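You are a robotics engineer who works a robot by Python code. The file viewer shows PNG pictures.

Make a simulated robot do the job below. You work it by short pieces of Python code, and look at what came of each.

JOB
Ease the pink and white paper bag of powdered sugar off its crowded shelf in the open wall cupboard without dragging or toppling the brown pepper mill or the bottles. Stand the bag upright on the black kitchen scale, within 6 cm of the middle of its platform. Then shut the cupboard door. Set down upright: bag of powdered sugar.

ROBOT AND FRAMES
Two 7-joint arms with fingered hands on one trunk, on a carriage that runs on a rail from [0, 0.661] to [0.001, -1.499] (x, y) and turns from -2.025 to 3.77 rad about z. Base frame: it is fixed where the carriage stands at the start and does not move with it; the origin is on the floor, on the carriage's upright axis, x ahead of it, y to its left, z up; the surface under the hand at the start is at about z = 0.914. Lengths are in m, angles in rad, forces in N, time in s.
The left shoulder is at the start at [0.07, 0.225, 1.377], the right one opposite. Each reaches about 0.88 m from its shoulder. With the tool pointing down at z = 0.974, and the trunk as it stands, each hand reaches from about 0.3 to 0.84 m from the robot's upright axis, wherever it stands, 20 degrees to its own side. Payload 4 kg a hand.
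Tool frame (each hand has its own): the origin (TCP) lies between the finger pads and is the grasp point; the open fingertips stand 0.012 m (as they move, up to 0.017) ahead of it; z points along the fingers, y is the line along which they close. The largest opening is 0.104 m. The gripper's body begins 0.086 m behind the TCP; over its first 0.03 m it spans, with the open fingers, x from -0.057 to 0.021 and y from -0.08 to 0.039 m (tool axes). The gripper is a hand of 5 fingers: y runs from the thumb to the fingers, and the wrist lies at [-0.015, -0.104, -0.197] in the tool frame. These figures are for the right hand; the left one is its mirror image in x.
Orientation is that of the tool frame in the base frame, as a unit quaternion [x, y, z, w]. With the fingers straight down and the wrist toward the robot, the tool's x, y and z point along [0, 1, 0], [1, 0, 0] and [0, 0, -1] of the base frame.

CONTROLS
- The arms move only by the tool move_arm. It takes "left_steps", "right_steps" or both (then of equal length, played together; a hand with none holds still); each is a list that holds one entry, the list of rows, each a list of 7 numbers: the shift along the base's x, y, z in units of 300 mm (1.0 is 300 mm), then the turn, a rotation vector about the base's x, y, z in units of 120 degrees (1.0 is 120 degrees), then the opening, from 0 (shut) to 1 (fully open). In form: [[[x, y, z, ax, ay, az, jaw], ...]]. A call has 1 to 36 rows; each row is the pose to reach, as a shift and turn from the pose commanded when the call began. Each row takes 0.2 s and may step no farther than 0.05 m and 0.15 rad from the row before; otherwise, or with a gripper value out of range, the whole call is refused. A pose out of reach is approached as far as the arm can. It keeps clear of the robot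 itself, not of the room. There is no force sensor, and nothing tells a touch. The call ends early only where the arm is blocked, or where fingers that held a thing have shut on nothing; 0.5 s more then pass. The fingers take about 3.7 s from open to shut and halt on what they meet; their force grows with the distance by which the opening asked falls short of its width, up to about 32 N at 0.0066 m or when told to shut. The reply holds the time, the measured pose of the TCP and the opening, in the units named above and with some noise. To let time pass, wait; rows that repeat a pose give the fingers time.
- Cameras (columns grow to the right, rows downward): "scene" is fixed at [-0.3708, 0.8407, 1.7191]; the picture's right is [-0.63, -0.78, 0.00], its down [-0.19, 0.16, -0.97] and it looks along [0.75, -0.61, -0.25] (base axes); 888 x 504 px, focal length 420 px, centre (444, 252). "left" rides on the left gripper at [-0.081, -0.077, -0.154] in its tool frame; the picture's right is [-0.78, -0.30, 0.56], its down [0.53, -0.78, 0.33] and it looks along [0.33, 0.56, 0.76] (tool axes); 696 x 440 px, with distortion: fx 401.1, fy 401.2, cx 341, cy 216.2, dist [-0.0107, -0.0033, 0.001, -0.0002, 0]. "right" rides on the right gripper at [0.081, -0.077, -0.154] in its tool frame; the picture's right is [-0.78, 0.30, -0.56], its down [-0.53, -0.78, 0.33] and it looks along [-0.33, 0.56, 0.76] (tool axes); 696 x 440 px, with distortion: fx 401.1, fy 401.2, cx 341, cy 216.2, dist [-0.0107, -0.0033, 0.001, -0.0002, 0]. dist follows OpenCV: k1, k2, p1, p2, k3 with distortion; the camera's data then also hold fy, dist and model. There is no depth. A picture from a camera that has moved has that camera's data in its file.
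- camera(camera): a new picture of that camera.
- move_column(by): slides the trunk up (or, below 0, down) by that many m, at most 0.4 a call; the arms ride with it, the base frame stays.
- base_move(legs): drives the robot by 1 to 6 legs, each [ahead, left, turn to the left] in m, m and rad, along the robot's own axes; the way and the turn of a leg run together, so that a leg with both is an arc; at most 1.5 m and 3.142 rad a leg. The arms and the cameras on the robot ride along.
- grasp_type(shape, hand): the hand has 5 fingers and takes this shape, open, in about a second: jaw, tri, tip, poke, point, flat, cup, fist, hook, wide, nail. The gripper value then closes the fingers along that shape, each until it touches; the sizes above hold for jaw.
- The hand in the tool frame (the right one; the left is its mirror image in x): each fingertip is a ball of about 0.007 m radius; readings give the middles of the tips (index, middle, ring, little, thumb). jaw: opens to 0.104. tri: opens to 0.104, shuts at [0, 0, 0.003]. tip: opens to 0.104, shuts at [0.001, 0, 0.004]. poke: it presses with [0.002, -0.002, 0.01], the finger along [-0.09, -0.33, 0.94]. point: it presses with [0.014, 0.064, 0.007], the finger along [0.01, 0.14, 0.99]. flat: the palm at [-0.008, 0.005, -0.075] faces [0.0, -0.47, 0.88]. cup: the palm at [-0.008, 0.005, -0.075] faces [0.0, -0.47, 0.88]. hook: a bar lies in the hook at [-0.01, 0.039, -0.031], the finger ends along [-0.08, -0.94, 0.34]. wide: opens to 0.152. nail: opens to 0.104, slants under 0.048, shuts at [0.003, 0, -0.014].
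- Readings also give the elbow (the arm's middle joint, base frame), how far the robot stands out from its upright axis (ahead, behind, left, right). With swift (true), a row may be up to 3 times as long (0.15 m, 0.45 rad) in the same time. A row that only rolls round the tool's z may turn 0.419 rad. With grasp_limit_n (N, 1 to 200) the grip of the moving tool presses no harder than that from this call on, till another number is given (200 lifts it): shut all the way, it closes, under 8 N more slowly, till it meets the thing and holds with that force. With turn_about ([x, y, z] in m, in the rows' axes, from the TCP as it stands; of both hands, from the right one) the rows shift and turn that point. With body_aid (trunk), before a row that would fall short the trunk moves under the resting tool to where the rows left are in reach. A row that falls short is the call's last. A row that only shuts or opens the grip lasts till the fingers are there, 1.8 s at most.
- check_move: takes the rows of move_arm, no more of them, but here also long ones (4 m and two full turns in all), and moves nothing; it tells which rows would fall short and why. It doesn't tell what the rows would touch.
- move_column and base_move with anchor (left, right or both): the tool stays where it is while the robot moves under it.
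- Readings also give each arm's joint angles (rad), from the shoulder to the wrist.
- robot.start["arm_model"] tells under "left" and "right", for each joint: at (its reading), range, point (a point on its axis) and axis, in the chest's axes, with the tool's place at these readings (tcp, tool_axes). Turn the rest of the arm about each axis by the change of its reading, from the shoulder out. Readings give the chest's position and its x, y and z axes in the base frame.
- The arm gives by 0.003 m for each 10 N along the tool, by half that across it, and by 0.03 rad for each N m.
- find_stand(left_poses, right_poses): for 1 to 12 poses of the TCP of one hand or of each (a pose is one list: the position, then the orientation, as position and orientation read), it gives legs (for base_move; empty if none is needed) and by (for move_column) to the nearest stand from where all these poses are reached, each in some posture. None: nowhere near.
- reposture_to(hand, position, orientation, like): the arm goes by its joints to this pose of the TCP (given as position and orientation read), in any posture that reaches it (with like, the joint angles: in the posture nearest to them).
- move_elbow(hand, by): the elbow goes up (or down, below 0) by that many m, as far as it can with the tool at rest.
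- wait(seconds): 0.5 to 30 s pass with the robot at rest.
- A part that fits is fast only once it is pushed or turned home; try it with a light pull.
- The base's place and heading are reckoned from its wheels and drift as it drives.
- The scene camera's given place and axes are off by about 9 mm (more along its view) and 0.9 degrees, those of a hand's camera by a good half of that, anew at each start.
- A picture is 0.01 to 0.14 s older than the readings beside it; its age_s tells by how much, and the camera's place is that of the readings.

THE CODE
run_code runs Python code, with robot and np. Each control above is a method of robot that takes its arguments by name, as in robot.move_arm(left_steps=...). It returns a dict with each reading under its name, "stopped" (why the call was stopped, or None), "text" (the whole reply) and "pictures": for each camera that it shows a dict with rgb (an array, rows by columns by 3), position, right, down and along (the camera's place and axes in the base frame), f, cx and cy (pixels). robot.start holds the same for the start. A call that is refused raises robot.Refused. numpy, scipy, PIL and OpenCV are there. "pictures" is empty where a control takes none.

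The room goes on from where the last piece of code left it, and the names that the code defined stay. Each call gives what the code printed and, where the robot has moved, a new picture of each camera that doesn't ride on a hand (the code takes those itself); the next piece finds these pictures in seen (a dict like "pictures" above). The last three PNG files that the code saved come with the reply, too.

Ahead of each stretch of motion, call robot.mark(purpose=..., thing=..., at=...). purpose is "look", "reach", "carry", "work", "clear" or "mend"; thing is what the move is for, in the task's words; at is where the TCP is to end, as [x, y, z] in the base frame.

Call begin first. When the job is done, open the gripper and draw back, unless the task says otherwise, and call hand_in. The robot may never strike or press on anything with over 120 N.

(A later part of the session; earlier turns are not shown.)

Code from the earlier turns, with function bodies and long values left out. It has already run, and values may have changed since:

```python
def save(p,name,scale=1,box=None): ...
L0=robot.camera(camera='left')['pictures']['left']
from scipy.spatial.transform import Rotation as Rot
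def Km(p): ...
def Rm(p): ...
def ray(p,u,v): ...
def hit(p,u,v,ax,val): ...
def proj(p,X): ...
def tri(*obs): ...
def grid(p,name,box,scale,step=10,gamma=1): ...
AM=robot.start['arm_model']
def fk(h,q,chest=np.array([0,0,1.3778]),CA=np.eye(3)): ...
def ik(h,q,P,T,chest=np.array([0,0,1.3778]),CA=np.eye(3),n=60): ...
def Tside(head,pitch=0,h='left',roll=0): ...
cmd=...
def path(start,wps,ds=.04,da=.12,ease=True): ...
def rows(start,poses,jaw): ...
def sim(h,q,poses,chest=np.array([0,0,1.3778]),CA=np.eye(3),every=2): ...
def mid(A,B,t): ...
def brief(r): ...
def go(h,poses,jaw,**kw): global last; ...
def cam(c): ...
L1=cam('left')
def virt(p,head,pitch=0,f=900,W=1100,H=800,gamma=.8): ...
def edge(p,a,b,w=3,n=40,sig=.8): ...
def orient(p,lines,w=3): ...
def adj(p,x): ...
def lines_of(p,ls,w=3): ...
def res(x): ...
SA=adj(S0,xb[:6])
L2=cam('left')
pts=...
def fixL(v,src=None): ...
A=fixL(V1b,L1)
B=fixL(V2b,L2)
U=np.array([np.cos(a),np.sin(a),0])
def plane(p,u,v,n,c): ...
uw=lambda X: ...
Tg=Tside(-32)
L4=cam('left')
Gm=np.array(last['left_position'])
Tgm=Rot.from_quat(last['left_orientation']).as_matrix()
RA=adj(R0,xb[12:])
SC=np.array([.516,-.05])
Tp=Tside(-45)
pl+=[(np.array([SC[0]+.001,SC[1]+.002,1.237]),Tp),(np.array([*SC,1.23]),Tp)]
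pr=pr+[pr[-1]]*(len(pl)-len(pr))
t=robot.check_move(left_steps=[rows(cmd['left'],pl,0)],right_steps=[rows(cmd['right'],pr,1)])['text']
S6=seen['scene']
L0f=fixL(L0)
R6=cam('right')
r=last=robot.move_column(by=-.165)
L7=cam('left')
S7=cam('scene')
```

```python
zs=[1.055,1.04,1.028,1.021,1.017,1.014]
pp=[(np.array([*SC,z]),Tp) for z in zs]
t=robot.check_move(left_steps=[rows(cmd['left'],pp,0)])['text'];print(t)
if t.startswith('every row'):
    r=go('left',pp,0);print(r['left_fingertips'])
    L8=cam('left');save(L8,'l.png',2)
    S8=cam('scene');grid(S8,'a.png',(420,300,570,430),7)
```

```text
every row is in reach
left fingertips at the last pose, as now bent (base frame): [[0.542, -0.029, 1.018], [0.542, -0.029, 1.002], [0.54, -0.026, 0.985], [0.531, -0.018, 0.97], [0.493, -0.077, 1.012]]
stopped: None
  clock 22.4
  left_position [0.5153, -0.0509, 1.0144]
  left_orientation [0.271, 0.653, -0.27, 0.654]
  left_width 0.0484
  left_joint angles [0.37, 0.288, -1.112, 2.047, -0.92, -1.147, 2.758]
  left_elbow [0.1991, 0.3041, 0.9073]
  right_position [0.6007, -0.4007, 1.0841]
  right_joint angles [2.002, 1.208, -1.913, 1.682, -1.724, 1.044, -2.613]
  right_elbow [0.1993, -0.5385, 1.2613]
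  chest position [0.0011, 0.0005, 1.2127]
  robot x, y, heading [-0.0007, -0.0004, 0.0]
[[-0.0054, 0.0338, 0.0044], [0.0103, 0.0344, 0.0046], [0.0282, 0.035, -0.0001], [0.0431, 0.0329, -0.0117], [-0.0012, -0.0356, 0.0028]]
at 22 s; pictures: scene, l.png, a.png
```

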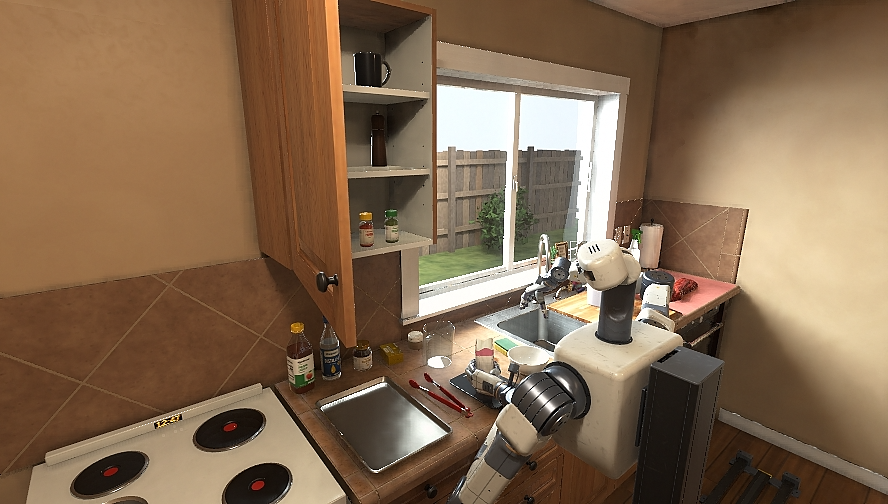

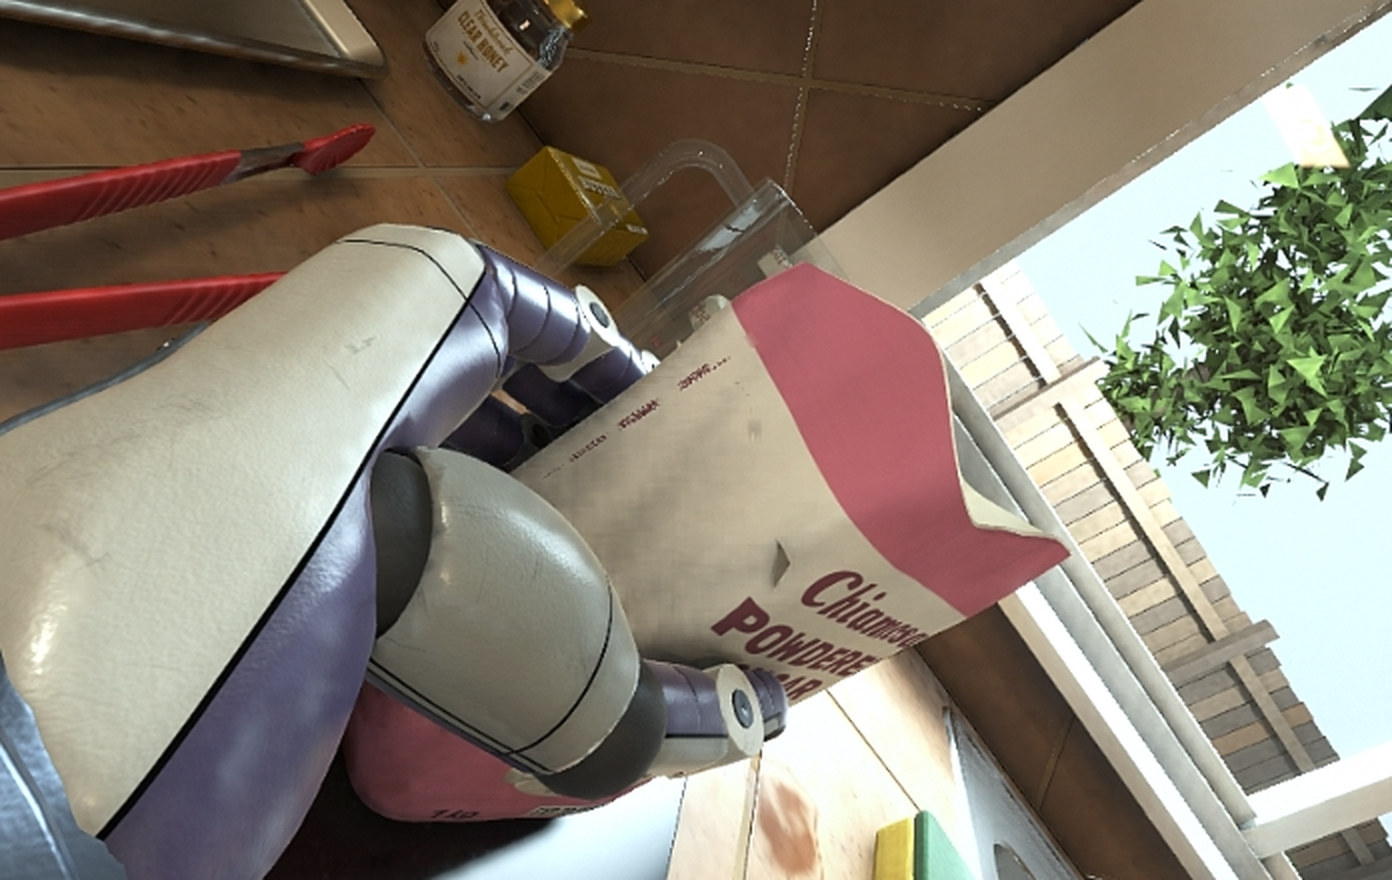

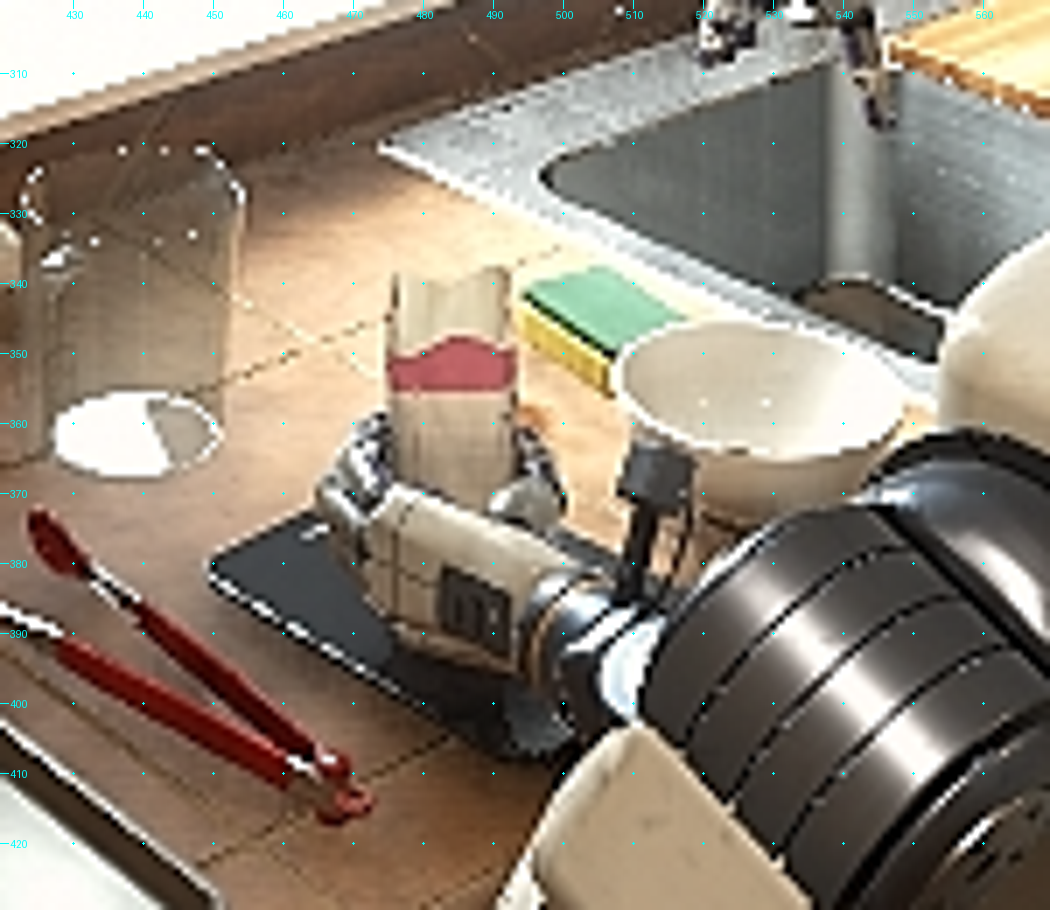

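```python
e7=edge(L7,(292,406),(282,437),3,20);e8=edge(L8,(342.5,391),(333.5,437),3,20);print(e7,e8)
for z in(.924,.928,.932,.936,.94):
    print(z,[hit(fixL(L7),*e7[i],2,z)[:2] for i in(0,1)],[hit(fixL(L8),*e8[i],2,z)[:2] for i in(0,1)],hit(RA,413/1.5,640/1.5,2,z)[:2])
def tool(r,X): return Rot.from_quat(r['left_orientation']).as_matrix().T@(X-np.array(r['left_position']))
print([tool(last,hit(fixL(L8),u/2,v/2,2,.932)) for u,v in[(343,745),(357,795),(400,820),(550,818)]])
print([Tgm.T@(hit(fixL(L4),u/2,v/2,2,1.649)-Gm) for u,v in[(350,740),(365,783),(410,806),(550,803)]])
print(tri((fixL(L8),422/2,171/2),(RA,156/1.5,140/1.5),(SA,395,376)))
```

```text
(array([290.9009, 405.6455]), array([280.6945, 436.5789]), np.float64(0.07467654085767597), np.int64(19)) (array([341.    , 390.7065]), array([333.8973, 437.0777]), np.float64(0.5382804714477445), np.int64(19))
0.924 [array([ 0.5932, -0.1401]), array([ 0.5645, -0.1418])] [array([ 0.5874, -0.1427]), array([ 0.5489, -0.1467])] [ 0.5808 -0.1484]
0.928 [array([ 0.5887, -0.1375]), array([ 0.5606, -0.1391])] [array([ 0.5817, -0.1392]), array([ 0.5441, -0.1431])] [ 0.5804 -0.1465]
0.932 [array([ 0.5842, -0.1348]), array([ 0.5566, -0.1364])] [array([ 0.576 , -0.1357]), array([ 0.5393, -0.1395])] [ 0.58   -0.1447]
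0.936 [array([ 0.5797, -0.1322]), array([ 0.5526, -0.1338])] [array([ 0.5703, -0.1322]), array([ 0.5346, -0.136 ])] [ 0.5796 -0.1428]
0.94 [array([ 0.5752, -0.1295]), array([ 0.5486, -0.1311])] [array([ 0.5646, -0.1288]), array([ 0.5298, -0.1324])] [ 0.5792 -0.1409]
[array([ 0.0824, -0.0101, -0.0339]), array([ 0.0823, -0.0212, -0.0311]), array([ 0.0823, -0.0269, -0.02  ]), array([ 0.0824, -0.0277,  0.0308])]
[array([ 0.0818, -0.011 , -0.0338]), array([ 0.0817, -0.0206, -0.0307]), array([ 0.0817, -0.0258, -0.0189]), array([ 0.0816, -0.0257,  0.029 ])]
(array([0.7825, 0.1365, 0.9095]), [0.0022, 0.0025, 0.0016])
at 22 s; pictures: none, as the robot has not moved
```

```python
known=[(tri((A,*pts['lineL'][0]),(B,*pts['lineL'][1]))[0],(377.6,152)),(tri((A,*pts['peak'][0]),(B,*pts['peak'][1]))[0],(383,118.3)),(np.array([.936,.083,1.836]),(377,111.5)),
 (np.array([0.6225-.059,-.059,1.1321-.0027]),(477,326)),(np.array([.6-.059,-.3995,1.0855-.0027]),(545,315.5)),(hit(RA,547/1.5,396/1.5,2,.914),(464,349)),(np.array([.778,.132,.914]),(395,376)),(np.array([.3631-.059,.4143,.980]),(404,473))]
for X,uv in known: print(X,(proj(SA,X)[0]-uv).round(1))
print('right inner wall y=.024: shelf front',hit(SA,428.5,168.3,1,.024),'floor front',hit(SA,432,239.5,1,.024),hit(SA,432,244,1,.024),'frame',hit(SA,432.6,243.5,1,.024),hit(SA,436.6,243,1,.006))
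print('left outer y=.506: back',hit(SA,259,251,1,.506),'front',hit(SA,288,269.5,1,.506),hit(SA,292,269.5,1,.506))
A1=fixL(L1);B1=fixL(L2)
def vline(p,u,v):
    o,d=ray(p,u,v);return o[:2],d[:2]/np.linalg.norm(d[:2])
def x2(a,b):
    t=np.linalg.solve(np.array([a[1],-b[1]]).T,b[0]-a[0]);return a[0]+t[0]*a[1]
print('frame inner edge L1',hit(A1,124/2,336/2,1,.488),hit(A1,437/2,9/2,1,.488),'L2',hit(B1,0,160/2,1,.488),hit(B1,125/2,0,1,.488))
for y in(.49,.5,.51):print('door corner',hit(A1,68/2,341/2,1,y))
for z in (1.385,1.395,1.405):
    print(z,'door outer bottom',hit(SA,293,269.5,2,z),hit(SA,346,347.5,2,z),'inner',hit(SA,356,345.5,2,z),'L1',hit(A1,68/2,341/2,2,z),hit(A1,0,325/2,2,z))
grid(L1,'l.png',(0,0,260,220),4,20,gamma=.7)
grid(S8,'c.png',(250,230,370,360),8,gamma=.7)
```

```text
[0.7593 0.1892 1.7058] [-0.1 -1.5]
[0.7528 0.1693 1.8022] [ 0.2 -1. ]
[0.936 0.083 1.836] [ 0.1 -1. ]
[ 0.5635 -0.059   1.1294] [0.5 0. ]
[ 0.541  -0.3995  1.0828] [0.8 0.5]
[ 0.7783 -0.1916  0.914 ] [0. 0.]
[0.778 0.132 0.914] [ 1.9 -0.6]
[0.3041 0.4143 0.98  ] [-0.5  2.7]
right inner wall y=.024: shelf front [0.7228 0.024  1.6488] floor front [0.706  0.024  1.4154] [0.7062 0.024  1.3999] frame [0.7028 0.024  1.4023] [0.7042 0.006  1.4011]
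left outer y=.506: back [0.9657 0.506  1.3999] front [0.7023 0.506  1.4018] [0.6703 0.506  1.4094]
frame inner edge L1 [0.7072 0.488  1.4079] [0.707  0.488  1.6628] L2 [0.7101 0.488  1.5665] [0.711  0.488  1.6509]
door corner [0.6844 0.49   1.3968]
door corner [0.6939 0.5    1.3838]
door corner [0.7034 0.51   1.3707]
1.385 door outer bottom [0.7505 0.4771 1.385 ] [0.2312 0.5698 1.385 ] inner [0.2272 0.5529 1.385 ] L1 [0.693  0.4991 1.385 ] [0.6625 0.5061 1.385 ]
1.395 door outer bottom [0.7169 0.4881 1.395 ] [0.2129 0.5781 1.395 ] inner [0.209  0.5617 1.395 ] L1 [0.6857 0.4914 1.395 ] [0.656  0.4982 1.395 ]
1.405 door outer bottom [0.6834 0.4991 1.405 ] [0.1947 0.5864 1.405 ] inner [0.1909 0.5705 1.405 ] L1 [0.6784 0.4837 1.405 ] [0.6495 0.4904 1.405 ]
at 22 s; pictures: l.png, c.png
```

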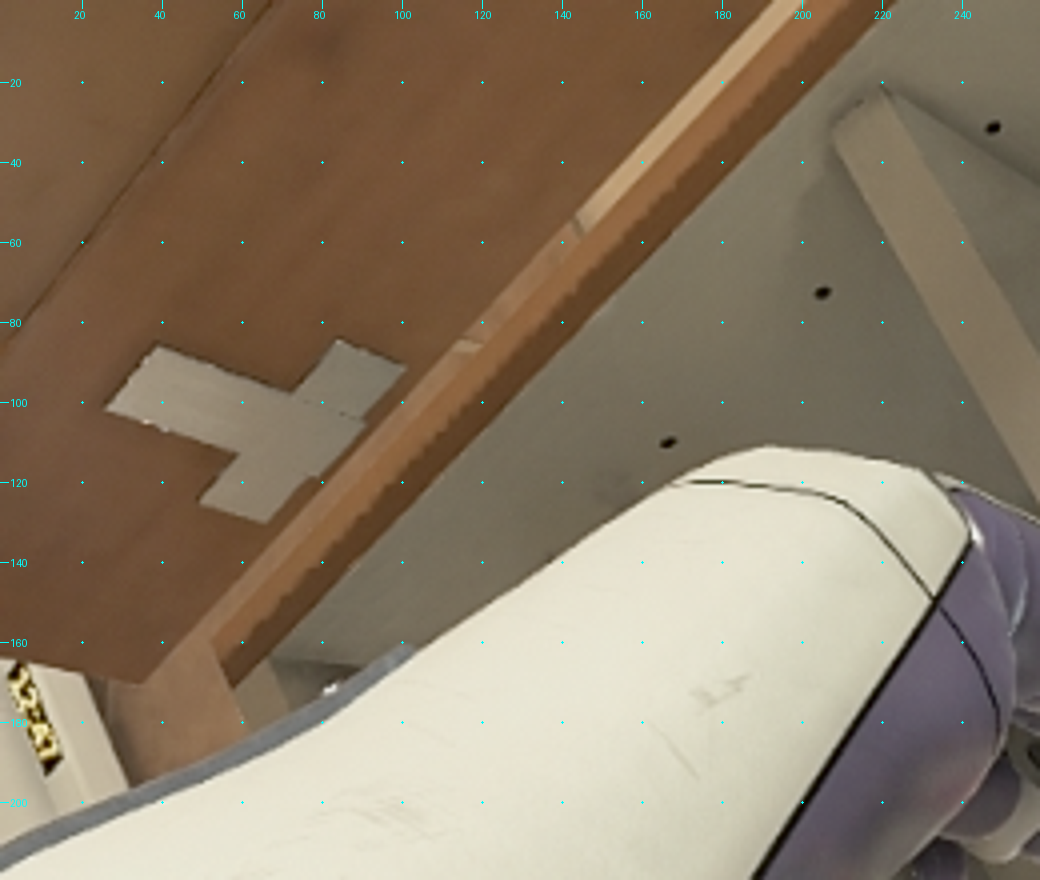

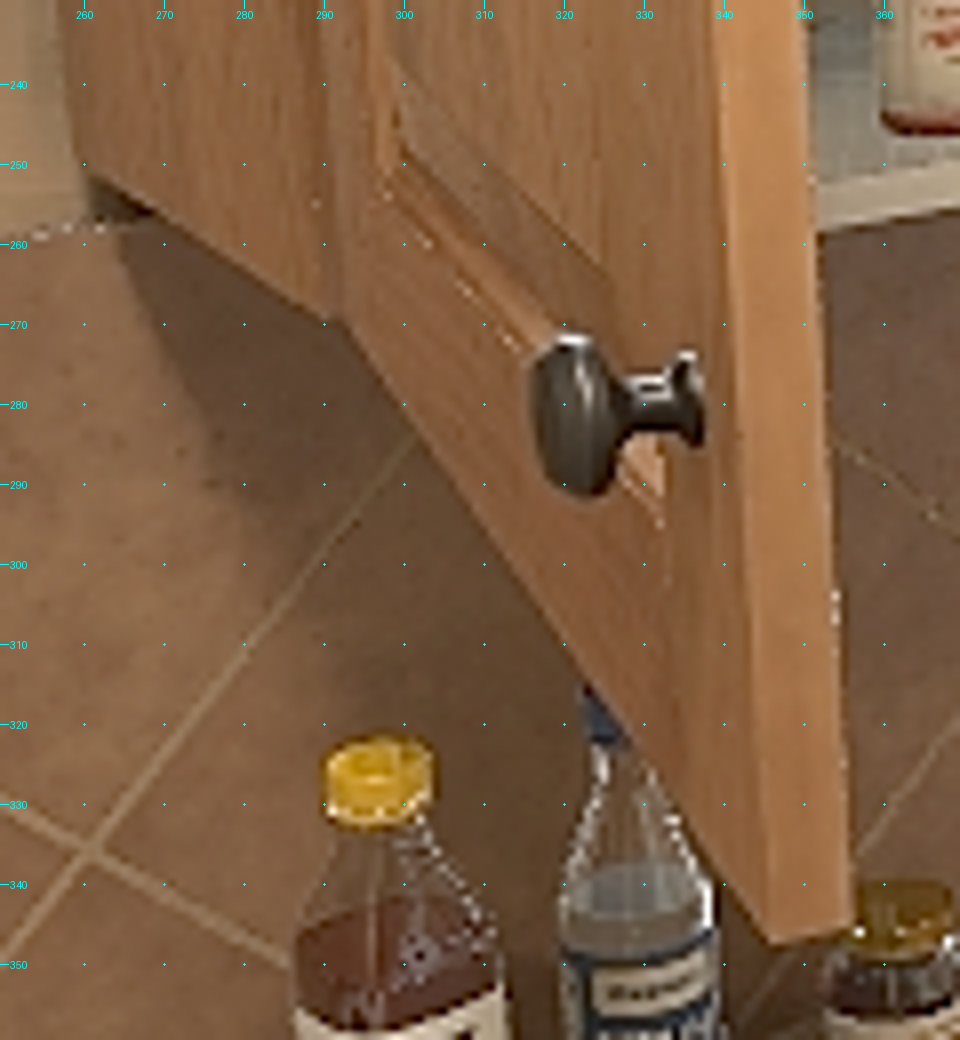

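```python
P=np.array([*SC,1.0128])
robot.mark(purpose='clear',thing='bag of powdered sugar',at=list(P-.075*Tp[:,2]))
r=go('left',[(P,Tp)]*2,[.45,1])
print(r['left_fingertips'])
L9=cam('left');save(L9,'l.png',2)
S9=cam('scene');grid(S9,'a.png',(420,300,570,430),7)
pc=path(cmd['left'],[(P-.05*Tp[:,2]+[0,0,.004],Tp),(P-.08*Tp[:,2]+[0.005,0.005,.012],Tside(-48))],ds=.025)
qc=sim('left',last['left_joint angles'],pc,np.array(last['chest position']),every=1)
print(robot.check_move(left_steps=[rows(cmd['left'],pc,1)])['text'])
```

```text
stopped: None
  clock 24.7
  left_position [0.5159, -0.0501, 1.0111]
  left_orientation [0.271, 0.653, -0.27, 0.654]
  left_width 0.1014
  left_joint angles [0.367, 0.29, -1.112, 2.04, -0.925, -1.141, 2.765]
  left_elbow [0.1983, 0.3062, 0.9068]
  right_position [0.5993, -0.3999, 1.0856]
  right_joint angles [2.002, 1.208, -1.913, 1.682, -1.724, 1.042, -2.613]
  right_elbow [0.1993, -0.5385, 1.2613]
  chest position [0.0006, 0.0006, 1.2127]
  robot x, y, heading [-0.0007, -0.0004, 0.0]
[[-0.0053, 0.0592, 0.0029], [0.0121, 0.0587, 0.0043], [0.0268, 0.0602, -0.0002], [0.0433, 0.0572, -0.0188], [-0.0005, -0.06, 0.002]]
0 [ 0.508 -0.044  1.013] q [ 0.35  0.31 -1.11  2.07 -0.93 -1.15  2.76] e 0.000 elb [0.19 0.31 0.91] wr [0.29 0.02 1.  ]
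1 [ 0.493 -0.029  1.015] q [ 0.32  0.36 -1.12  2.14 -0.94 -1.16  2.76] e 0.000 elb [0.18 0.33 0.91] wr [0.28 0.04 1.  ]
2 [ 0.48  -0.014  1.017] q [ 0.29  0.41 -1.12  2.2  -0.95 -1.17  2.76] e 0.000 elb [0.17 0.34 0.91] wr [0.27 0.05 1.  ]
3 [0.469 0.003 1.022] q [ 0.28  0.49 -1.11  2.27 -0.92 -1.14  2.77] e 0.000 elb [0.16 0.37 0.92] wr [0.26 0.08 1.01]
4 [0.464 0.012 1.025] q [ 0.27  0.53 -1.1   2.3  -0.9  -1.13  2.78] e 0.000 elb [0.16 0.38 0.92] wr [0.25 0.09 1.01]
every row is in reach
left fingertips at the last pose, as now bent (base frame): [[0.51, 0.049, 1.03], [0.51, 0.048, 1.012], [0.509, 0.052, 0.997], [0.494, 0.064, 0.981], [0.421, -0.03, 1.024]]
at 25 s; pictures: scene, l.png, a.png
```

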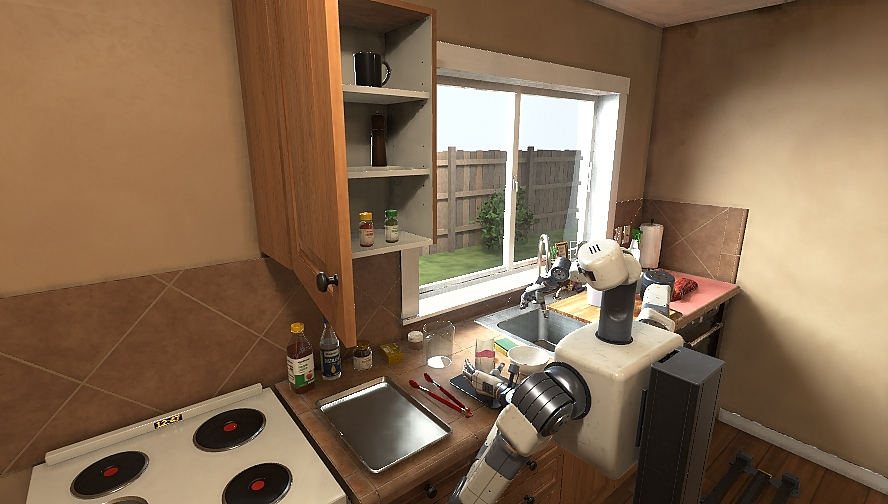

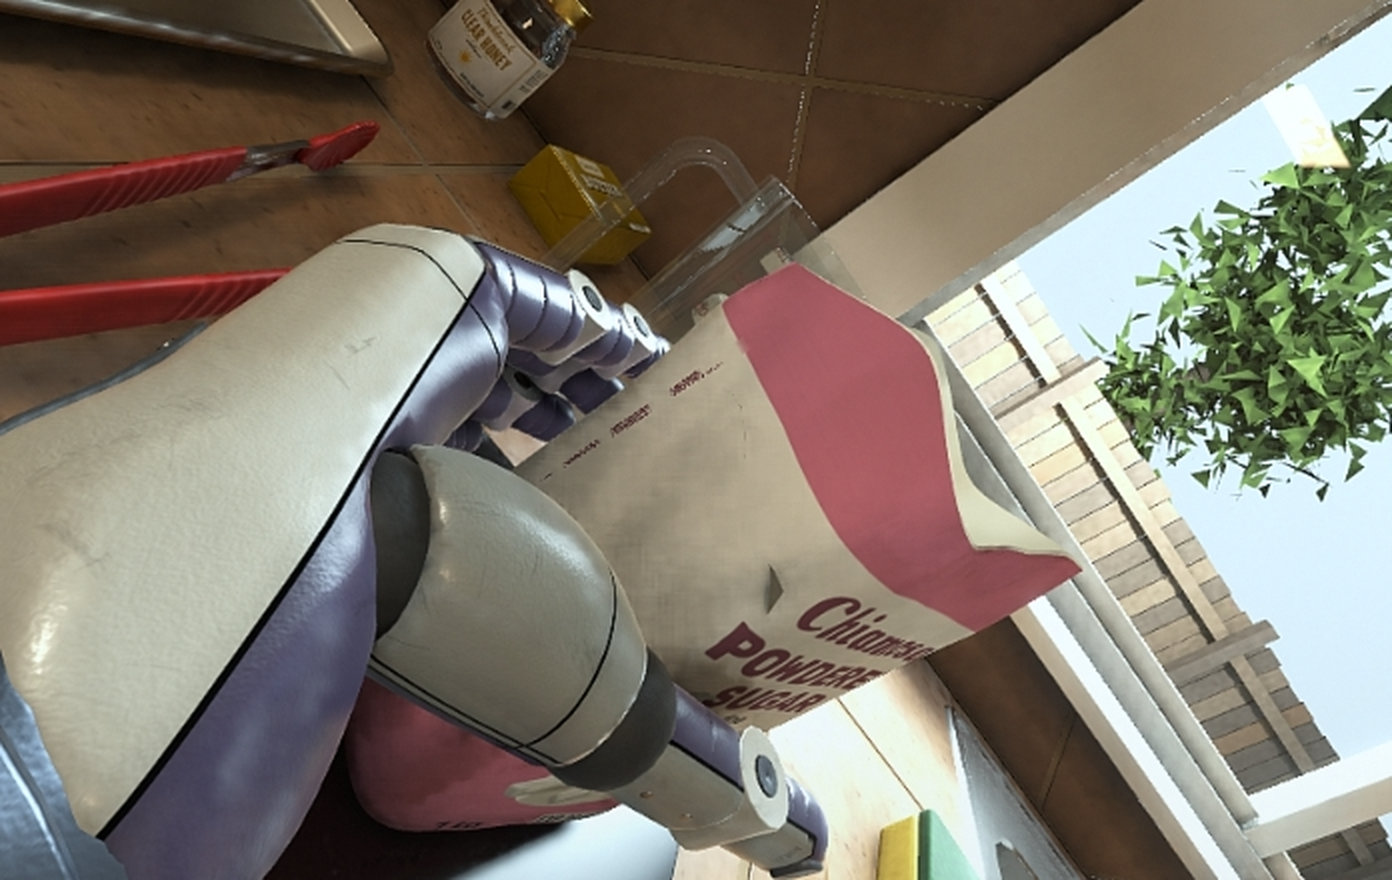

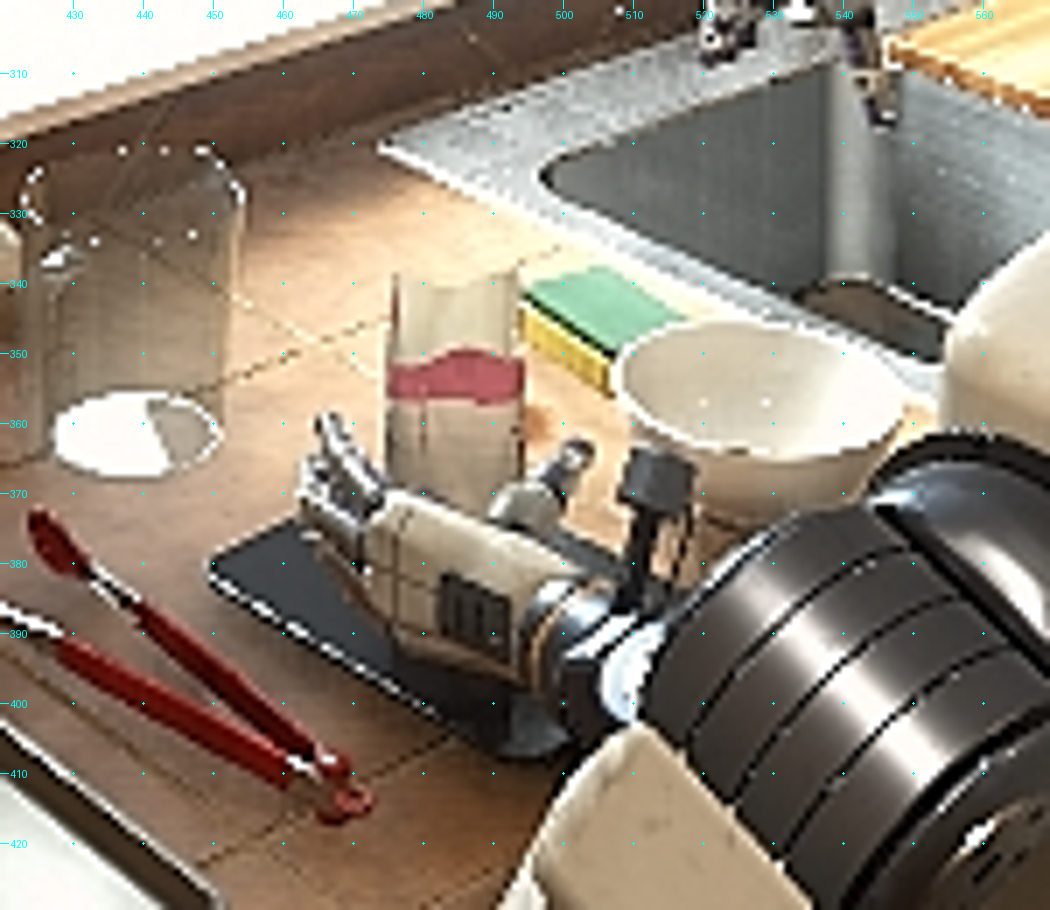

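```python
H=np.array([.686,.502])
def door(th):
    t=np.radians(th);return np.array([-np.sin(t),-np.cos(t),0]),np.array([-np.cos(t),np.sin(t),0])  # along, outward normal
tips=np.array([[-0.0058,0.0585,0.003],[0.0115,0.059,0.0044],[0.0275,0.06,0],[0.043,0.057,-0.0188]])
def push_pose(th,rad=.30,gap=0,z=1.435,h0=-68,h1=-8,pitch=-20):
    e,n=door(th);T=Tside(h1+(h0-h1)*min(th,100)/100,pitch,roll=90)
    w=tips@T.T;lead=(w@n).min()-.007
    c=np.array([*H,z])+rad*e
    p=c-w[1]; p=p+n*(gap-((p-c)@n+lead));return p,T
chest=np.array(last['chest position'])+[0,0,.11]
st=(pc[-1][0]+[0,0,.11],pc[-1][1])
pre=push_pose(100,gap=.045);print(pre[0],pre[1])
wps=[(np.array([.47,.22,1.20]),mid(st[1],pre[1],.35)),(np.array([.43,.48,1.25]),mid(st[1],pre[1],.85)),(pre[0]+[0,.005,-.075],pre[1]),pre]
pd=path(st,wps,ds=.045,da=.135)
q=sim('left',qc,pd,chest)
pw=[push_pose(t) for t in np.linspace(100,0,21)]
q=sim('left',q,pw,chest)
```

```text
[0.3964 0.5942 1.3781] [[ 0.9272 -0.1281  0.352 ]
 [ 0.3746  0.3171 -0.8713]
 [-0.      0.9397  0.342 ]]
0 [0.466 0.032 1.142] q [ 0.27  0.61 -1.08  2.32 -0.94 -1.09  2.82] e 0.000 elb [0.16 0.4  1.05] wr [0.26 0.11 1.12]
2 [0.469 0.115 1.171] q [-0.    0.78 -0.71  2.35 -1.15 -0.77  2.97] e 0.000 elb [0.09 0.46 1.07] wr [0.27 0.2  1.11]
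4 [0.47  0.199 1.195] q [-0.21  0.98 -0.38  2.28 -1.57 -0.67  2.97] e 0.158 elb [0.05 0.5  1.13] wr [0.29 0.29 1.1 ]
6 [0.466 0.285 1.213] q [ 0.29  1.46 -1.02  2.09 -1.74 -1.22  2.97] e 0.276 elb [0.1  0.56 1.27] wr [0.31 0.39 1.1 ]
8 [0.453 0.371 1.227] q [ 0.46  1.56 -1.2   1.84 -1.91 -1.49  2.97] e 0.342 elb [0.09 0.57 1.31] wr [0.32 0.5  1.09]
10 [0.435 0.455 1.243] q [ 0.5   1.57 -1.21  1.53 -1.99 -1.77  2.97] e 0.390 elb [0.09 0.57 1.31] wr [0.33 0.6  1.1 ]
12 [0.415 0.537 1.265] q [ 0.7   1.55 -1.37  1.2  -1.97 -1.98  2.97] e 0.452 elb [0.09 0.57 1.3 ] wr [0.32 0.69 1.12]
14 [0.396 0.599 1.313] q [ 1.25  1.47 -1.79  0.72 -1.99 -1.98  2.97] e 0.554 elb [0.12 0.56 1.3 ] wr [0.31 0.8  1.19]
16 [0.396 0.594 1.378] q [ 0.97  1.65 -1.36  1.09 -1.95 -1.95  2.97] e 0.525 elb [0.07 0.57 1.33] wr [0.31 0.75 1.23]
0 [0.389 0.55  1.378] q [ 0.18  1.78 -0.79  1.25 -1.86 -1.98  2.97] e 0.468 elb [0.07 0.56 1.38] wr [0.31 0.72 1.24]
2 [0.383 0.497 1.378] q [-0.21  1.98 -0.67  1.44 -1.77 -1.98  2.97] e 0.382 elb [0.11 0.54 1.44] wr [0.32 0.68 1.24]
4 [0.388 0.443 1.378] q [-0.2   2.06 -0.7   1.74 -1.75 -1.98  2.97] e 0.282 elb [0.11 0.53 1.46] wr [0.32 0.6  1.22]
6 [0.402 0.391 1.378] q [-0.26  2.1  -0.62  1.96 -1.7  -1.98  2.97] e 0.192 elb [0.13 0.52 1.48] wr [0.32 0.52 1.22]
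8 [0.424 0.342 1.378] q [-0.39  2.14 -0.43  2.1  -1.61 -1.98  2.97] e 0.112 elb [0.15 0.52 1.48] wr [0.33 0.46 1.21]
10 [0.456 0.297 1.378] q [-0.54  2.05 -0.14  2.16 -1.56 -1.81  2.97] e 0.042 elb [0.17 0.53 1.45] wr [0.35 0.4  1.21]
12 [0.494 0.259 1.378] q [-0.8   2.09  0.2   2.16 -1.44 -1.76  2.91] e 0.000 elb [0.21 0.52 1.43] wr [0.38 0.35 1.21]
14 [0.539 0.228 1.378] q [-0.97  2.25  0.39  2.09 -1.27 -1.8   2.77] e 0.000 elb [0.26 0.49 1.43] wr [0.41 0.31 1.21]
16 [0.588 0.206 1.378] q [-1.07  2.38  0.52  1.96 -1.12 -1.82  2.69] e 0.000 elb [0.3  0.45 1.43] wr [0.45 0.27 1.21]
18 [0.64  0.193 1.378] q [-1.12  2.53  0.56  1.8  -0.94 -1.84  2.68] e 0.000 elb [0.33 0.41 1.43] wr [0.5  0.24 1.21]
20 [0.693 0.188 1.378] q [-1.12  2.54  0.64  1.61 -0.85 -1.79  2.65] e 0.078 elb [0.34 0.41 1.43] wr [0.55 0.25 1.25]
at 25 s; pictures: none, as the robot has not moved
```

```python
def push_pose(th,rad=.30,gap=0,z=1.435,h0=-68,h1=-8,pitch=-20,roll=90):
    e,n=door(th);T=Tside(h1+(h0-h1)*min(th,100)/100,pitch,roll=roll)
    w=tips@T.T;lead=(w@n).min()-.007
    c=np.array([*H,z])+rad*e
    p=c-w[1]; p=p+n*(gap-((p-c)@n+lead));return p,T
def ddoor(X,th):
    e,n=door(th);d=X-np.array([*H,0]);a=d@e;b=d@n
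    v=np.stack([np.maximum(np.maximum(-a,a-.5),0),np.maximum(np.maximum(b,-.02-b),0),np.maximum(1.40-X[:,2],0)],1)
    kn=np.array([*H,1.49])+.465*e+.02*n
    return np.minimum(np.linalg.norm(v,axis=1),np.linalg.norm(X-kn,axis=1)-.02)
def body(q,chest):
    p,T,pt,_=fk('left',q,chest);X=[];R=[]
    for t in np.linspace(0,1,6): X+=[pt[1]+(pt[3]-pt[1])*t,pt[3]+(pt[5]-pt[3])*t];R+=[.07,.058]
    for v,r_ in(([-.081,-.077,-.154],.03),([.015,-.04,-.12],.045),([.015,.0,-.08],.04),([0,-.059,.002],.01),([0,-.04,-.04],.018)): X.append(p+T@v);R.append(r_)
    return np.array(X),np.array(R),pt
rg=np.array(AM['left']['range'])
def evalp(dz,fr,**kw):
    chest=np.array(last['chest position'])+[0,0,dz];st=(pc[-1][0]+[0,0,dz],pc[-1][1])
    pre=push_pose(100,gap=.045,**kw)
    wps=[(np.array([.48,.20,1.23]),Tside(-65,5,roll=kw['roll']*fr)),(np.array([.44,.47,1.26]),Tside(kw['h0'],kw['pitch']*.5,roll=kw['roll']*.85)),(np.array([pre[0][0],pre[0][1]+.005,1.31]),pre[1]),pre]
    pd=path(st,wps,ds=.045,da=.135);ths=[100]*len(pd)+list(np.linspace(100,0,21))
    al=pd+[push_pose(t,**kw) for t in ths[len(pd):]]
    q=qc;Q=[];E=0;C=9
    for (p,T),th in zip(al,ths):
        q,e=ik('left',q,p,T,chest,n=8);Q.append(q);E=max(E,e)
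        if E>.02: return None
        X,R,pt=body(q,chest);C=min(C,(ddoor(X,th)-R).min())
    Q=np.array(Q);m=np.minimum(Q-rg[:,0],rg[:,1]-Q).min(0)
    return dict(n=len(pd),margin=m.round(2),minq6=np.abs(Q[:,5]).min().round(2),step=np.abs(np.diff(Q,axis=0)).max().round(2),clear=round(C,3))
import itertools
for dz,roll,pitch,(h0,h1) in itertools.product((0,.08),(45,65),(0,-15),((-70,-25),(-60,-35))):
    print(dz,roll,pitch,h0,h1,evalp(dz,.1,roll=roll,pitch=pitch,h0=h0,h1=h1))
```

```text
0 45 0 -70 -25 None
0 45 0 -60 -35 None
0 45 -15 -70 -25 None
0 45 -15 -60 -35 None
0 65 0 -70 -25 None
0 65 0 -60 -35 None
0 65 -15 -70 -25 None
0 65 -15 -60 -35 None
0.08 45 0 -70 -25 None
0.08 45 0 -60 -35 None
0.08 45 -15 -70 -25 None
0.08 45 -15 -60 -35 None
0.08 65 0 -70 -25 None
0.08 65 0 -60 -35 None
0.08 65 -15 -70 -25 None
0.08 65 -15 -60 -35 None
at 25 s; pictures: none, as the robot has not moved
```

```python
kw=dict(roll=45,pitch=0,h0=-70,h1=-25);dz=0
chest=np.array(last['chest position'])+[0,0,dz];st=(pc[-1][0]+[0,0,dz],pc[-1][1])
pre=push_pose(100,gap=.045,**kw)
wps=[(np.array([.48,.20,1.23]),Tside(-65,5,roll=4)),(np.array([.44,.47,1.26]),Tside(kw['h0'],0,roll=38)),(np.array([pre[0][0],pre[0][1]+.005,1.31]),pre[1]),pre]
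pd=path(st,wps,ds=.045,da=.135)
q=sim('left',qc,pd,chest,every=1)
q=sim('left',q,[push_pose(t,**kw) for t in np.linspace(100,0,21)],chest)
```

```text
0 [0.467 0.021 1.044] q [ 0.3   0.57 -1.07  2.36 -0.82 -1.13  2.74] e 0.000 elb [0.17 0.39 0.93] wr [0.26 0.1  1.03]
1 [0.472 0.042 1.082] q [ 0.38  0.66 -1.    2.45 -0.63 -1.13  2.67] e 0.000 elb [0.18 0.42 0.96] wr [0.27 0.13 1.07]
2 [0.475 0.066 1.118] q [ 0.46  0.78 -0.91  2.48 -0.42 -1.11  2.65] e 0.027 elb [0.19 0.45 0.99] wr [0.29 0.16 1.1 ]
3 [0.477 0.092 1.153] q [ 0.54  0.93 -0.81  2.48 -0.2  -1.05  2.66] e 0.056 elb [0.19 0.49 1.04] wr [0.31 0.21 1.13]
4 [0.479 0.122 1.185] q [ 0.59  1.13 -0.7   2.48  0.   -0.91  2.7 ] e 0.064 elb [0.17 0.53 1.09] wr [0.32 0.25 1.17]
5 [0.48  0.156 1.211] q [ 0.61  1.35 -0.59  2.48  0.16 -0.69  2.77] e 0.043 elb [0.13 0.55 1.15] wr [0.31 0.29 1.2 ]
6 [0.48  0.196 1.229] q [ 0.61  1.61 -0.58  2.48  0.11 -0.4   2.97] e 0.002 elb [0.08 0.57 1.22] wr [0.3  0.33 1.22]
7 [0.479 0.238 1.237] q [ 1.74  1.71 -1.7   2.39 -0.   -0.18  2.97] e 0.000 elb [0.04 0.57 1.21] wr [0.3  0.38 1.22]
8 [0.475 0.282 1.242] q [ 2.05  1.82 -1.99  2.3  -0.12  0.03  2.97] e 0.000 elb [0.02 0.56 1.18] wr [0.31 0.42 1.21]
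9 [0.469 0.325 1.245] q [ 2.23  1.91 -2.12  2.18 -0.16  0.23  2.92] e 0.000 elb [0.   0.55 1.15] wr [0.31 0.47 1.2 ]
10 [0.463 0.367 1.248] q [ 2.34  1.97 -2.17  2.06 -0.15  0.42  2.83] e 0.000 elb [-0.01  0.55  1.12] wr [0.31 0.52 1.2 ]
11 [0.454 0.41  1.252] q [ 2.43  2.   -2.2   1.92 -0.13  0.61  2.76] e 0.000 elb [-0.    0.54  1.11] wr [0.3  0.56 1.19]
12 [0.445 0.452 1.257] q [ 2.51  2.01 -2.22  1.76 -0.1   0.79  2.68] e 0.000 elb [0.   0.54 1.1 ] wr [0.3  0.61 1.18]
13 [0.431 0.493 1.264] q [ 2.54  2.   -2.2   1.62 -0.08  0.94  2.66] e 0.000 elb [0.01 0.54 1.1 ] wr [0.3  0.65 1.19]
14 [0.409 0.529 1.272] q [ 2.53  2.   -2.13  1.51 -0.09  1.07  2.69] e 0.000 elb [0.01 0.54 1.1 ] wr [0.28 0.69 1.19]
15 [0.384 0.564 1.281] q [ 2.52  1.99 -2.06  1.39 -0.1   1.19  2.72] e 0.000 elb [0.01 0.54 1.11] wr [0.25 0.73 1.2 ]
16 [0.358 0.595 1.297] q [ 2.52  1.97 -1.99  1.27 -0.11  1.31  2.75] e 0.000 elb [0.01 0.55 1.11] wr [0.23 0.76 1.21]
17 [0.352 0.602 1.336] q [ 2.52  1.91 -1.9   1.22 -0.13  1.32  2.82] e 0.000 elb [0.02 0.55 1.13] wr [0.23 0.77 1.25]
18 [0.352 0.6   1.38 ] q [ 2.51  1.86 -1.82  1.21 -0.16  1.29  2.91] e 0.000 elb [0.03 0.56 1.15] wr [0.23 0.76 1.3 ]
19 [0.352 0.597 1.401] q [ 2.51  1.83 -1.77  1.2  -0.18  1.27  2.95] e 0.000 elb [0.03 0.56 1.16] wr [0.23 0.76 1.32]
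0 [0.344 0.553 1.401] q [ 2.41  1.92 -1.69  1.44 -0.17  1.13  2.97] e 0.000 elb [0.01 0.55 1.14] wr [0.22 0.72 1.32]
2 [0.339 0.496 1.401] q [ 2.27  2.04 -1.58  1.75 -0.17  0.89  2.97] e 0.000 elb [-0.03  0.54  1.13] wr [0.2  0.65 1.32]
4 [0.343 0.439 1.401] q [ 2.17  2.11 -1.52  2.   -0.18  0.63  2.97] e 0.000 elb [-0.06  0.53  1.13] wr [0.19 0.58 1.32]
6 [0.357 0.384 1.401] q [ 2.07  2.12 -1.46  2.22 -0.19  0.35  2.97] e 0.000 elb [-0.07  0.53  1.14] wr [0.2  0.51 1.32]
8 [0.381 0.331 1.401] q [ 1.9   2.05 -1.36  2.38 -0.21  0.03  2.97] e 0.000 elb [-0.06  0.54  1.17] wr [0.21 0.45 1.32]
10 [0.412 0.284 1.401] q [ 1.6   1.9  -1.13  2.48 -0.16 -0.31  2.9 ] e 0.002 elb [-0.02  0.55  1.22] wr [0.23 0.39 1.32]
12 [0.451 0.243 1.401] q [ 1.38  1.65 -0.91  2.48  0.02 -0.65  2.62] e 0.018 elb [0.06 0.57 1.23] wr [0.27 0.34 1.32]
14 [0.495 0.209 1.401] q [ 1.37  1.33 -0.9   2.46  0.05 -0.92  2.37] e 0.000 elb [0.17 0.55 1.21] wr [0.3  0.28 1.32]
16 [0.545 0.184 1.401] q [ 1.4   1.09 -0.96  2.34 -0.04 -1.07  2.26] e 0.000 elb [0.24 0.52 1.19] wr [0.35 0.24 1.32]
18 [0.599 0.167 1.401] q [ 1.41  0.91 -1.02  2.18 -0.14 -1.13  2.21] e 0.000 elb [0.29 0.48 1.19] wr [0.4  0.21 1.32]
20 [0.653 0.159 1.401] q [ 1.43  0.77 -1.06  1.99 -0.24 -1.13  2.19] e 0.000 elb [0.32 0.45 1.19] wr [0.45 0.18 1.32]
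at 25 s; pictures: none, as the robot has not moved
```

```python
import time
tips=np.array([[-0.006,0.007,0.004],[0.011,0.007,0.004],[0.027,0.008,0],[0.042,0.01,-0.012],[0,-.008,.003]])
def body(q,chest):
    p,T,pt,_=fk('left',q,chest);X=[];R=[]
    for t in np.linspace(0,1,6): X+=[pt[1]+(pt[3]-pt[1])*t,pt[3]+(pt[5]-pt[3])*t];R+=[.07,.058]
    for v,r_ in(([-.081,-.077,-.154],.03),([.015,-.04,-.12],.045)): X.append(p+T@v);R.append(r_)
    return np.array(X),np.array(R),pt
def mk(dz,kw,xm=.54,zm=1.26):
    st=(pc[-1][0]+[0,0,dz],pc[-1][1]);pre=push_pose(100,gap=.04,**kw)
    wps=[(np.array([.50,.07,max(1.13,1.07+dz)]),Tside(-48)),(np.array([xm,.24,zm-.02]),mid(Tside(-48),pre[1],.2)),(np.array([xm-.06,.48,zm+.01]),mid(Tside(-48),pre[1],.6)),(np.array([pre[0][0]+.01,pre[0][1]+.005,1.33]),mid(Tside(-48),pre[1],.95)),pre]
    return path(st,wps,ds=.045,da=.135)
def evalp(dz,**kw):
    chest=np.array(last['chest position'])+[0,0,dz];pd=mk(dz,kw)
    ths=[100]*len(pd)+list(np.linspace(100,0,21))
    al=pd+[push_pose(t,**kw) for t in ths[len(pd):]]
    q=qc;Q=[];E=0;C=9;el=[]
    for (p,T),th in zip(al,ths):
        q,e=ik('left',q,p,T,chest,n=8);Q.append(q);E=max(E,e)
        X,R,pt=body(q,chest);C=min(C,(ddoor(X,th)-R).min());el.append(np.hypot(max(.35-pt[3][0],0),max(pt[3][2]-.914,0)))
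    Q=np.array(Q);m=np.minimum(Q-rg[:,0],rg[:,1]-Q).min(0)
    return 'E %.3f'%E,len(pd),m.round(2),'q6 %.2f step %.2f clear %.3f elb %.3f trav %.1f'%(np.abs(Q[:,5]).min(),np.abs(np.diff(Q,axis=0)).max(),C,min(el),np.abs(np.diff(Q,axis=0)).sum())
for dz,roll,pitch,(h0,h1) in itertools.product((0,.06),(0,20,-20),(0,-15),((-75,-25),(-65,-30))):
    print(dz,roll,pitch,h0,h1,*evalp(dz,roll=roll,pitch=pitch,h0=h0,h1=h1,rad=.26))
```

```text
0 0 0 -75 -25 E 0.050 20 [0.36 0.03 1.34 0.03 1.68 0.35 0.03] q6 0.06 step 0.43 clear -0.040 elb 0.151 trav 25.5
0 0 0 -65 -30 E 0.054 20 [0.42 0.03 1.32 0.03 1.77 0.61 0.03] q6 0.01 step 0.53 clear -0.027 elb 0.151 trav 23.2
0 0 -15 -75 -25 E 0.211 20 [0.73 0.03 0.82 0.03 0.03 0.42 0.03] q6 0.08 step 0.97 clear -0.031 elb 0.151 trav 26.8
0 0 -15 -65 -30 E 0.162 20 [0.81 0.03 0.8  0.03 0.03 0.71 0.03] q6 0.03 step 0.80 clear -0.018 elb 0.151 trav 24.7
0 20 0 -75 -25 E 0.134 20 [0.43 0.27 0.78 0.03 2.04 0.63 0.03] q6 0.00 step 0.98 clear 0.018 elb 0.151 trav 25.0
0 20 0 -65 -30 E 0.119 20 [0.43 0.32 0.81 0.03 2.04 0.8  0.03] q6 0.02 step 0.80 clear 0.016 elb 0.151 trav 23.6
0 20 -15 -75 -25 E 0.948 20 [0.99 0.03 1.21 0.03 0.87 0.19 0.03] q6 0.13 step 1.41 clear -0.039 elb 0.151 trav 27.3
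0 20 -15 -65 -30 E 0.397 20 [0.73 0.54 0.47 0.03 1.69 0.8  0.03] q6 0.04 step 1.13 clear 0.030 elb 0.151 trav 24.6
0 -20 0 -75 -25 E 0.134 20 [0.34 0.03 1.22 0.03 1.38 0.08 0.03] q6 0.07 step 0.39 clear -0.056 elb 0.151 trav 24.7
0 -20 0 -65 -30 E 0.108 20 [0.47 0.03 1.34 0.03 1.39 0.22 0.03] q6 0.01 step 0.34 clear -0.051 elb 0.151 trav 23.4
0 -20 -15 -75 -25 E 0.147 20 [0.78 0.03 1.41 0.03 0.03 0.11 0.03] q6 0.09 step 0.50 clear -0.055 elb 0.151 trav 25.0
0 -20 -15 -65 -30 E 0.115 20 [0.9  0.03 1.23 0.03 0.03 0.27 0.03] q6 0.01 step 0.56 clear -0.051 elb 0.151 trav 24.8
0.06 0 0 -75 -25 E 0.334 19 [0.86 0.03 0.61 0.08 0.03 0.51 0.03] q6 0.10 step 0.89 clear -0.011 elb 0.200 trav 28.1
0.06 0 0 -65 -30 E 0.270 19 [1.07 0.07 0.62 0.08 1.56 0.69 0.03] q6 0.01 step 0.76 clear -0.006 elb 0.200 trav 26.1
0.06 0 -15 -75 -25 E 0.278 19 [0.03 0.36 0.68 0.09 1.92 0.71 0.03] q6 0.04 step 0.45 clear 0.005 elb 0.200 trav 20.8
0.06 0 -15 -65 -30 E 0.277 19 [0.03 0.41 0.68 0.09 2.01 0.84 0.03] q6 0.00 step 0.45 clear -0.008 elb 0.200 trav 19.2
0.06 20 0 -75 -25 E 0.246 19 [0.03 0.38 0.61 0.09 2.03 0.69 0.03] q6 0.01 step 0.50 clear 0.020 elb 0.200 trav 20.6
0.06 20 0 -65 -30 E 0.243 19 [0.03 0.42 0.61 0.09 2.03 0.89 0.03] q6 0.01 step 0.57 clear -0.017 elb 0.200 trav 20.1
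0.06 20 -15 -75 -25 E 0.093 19 [0.03 0.36 1.01 0.09 2.03 0.71 0.03] q6 0.05 step 0.37 clear 0.041 elb 0.200 trav 19.8
0.06 20 -15 -65 -30 E 0.107 19 [0.03 0.41 1.   0.09 2.03 0.83 0.03] q6 0.01 step 0.39 clear 0.015 elb 0.200 trav 18.3
0.06 -20 0 -75 -25 E 0.133 19 [0.03 0.03 0.92 0.08 1.47 0.13 0.03] q6 0.10 step 0.72 clear -0.064 elb 0.200 trav 28.0
0.06 -20 0 -65 -30 E 0.133 19 [0.1  0.03 1.02 0.07 1.52 0.33 0.03] q6 0.02 step 0.80 clear -0.055 elb 0.200 trav 25.9
0.06 -20 -15 -75 -25 E 0.491 19 [0.03 0.37 0.51 0.06 1.59 0.54 0.03] q6 0.08 step 0.60 clear -0.019 elb 0.200 trav 24.8
0.06 -20 -15 -65 -30 E 0.495 19 [0.03 0.42 0.51 0.05 1.64 0.86 0.03] q6 0.01 step 0.64 clear -0.030 elb 0.200 trav 22.0
at 25 s; pictures: none, as the robot has not moved
```

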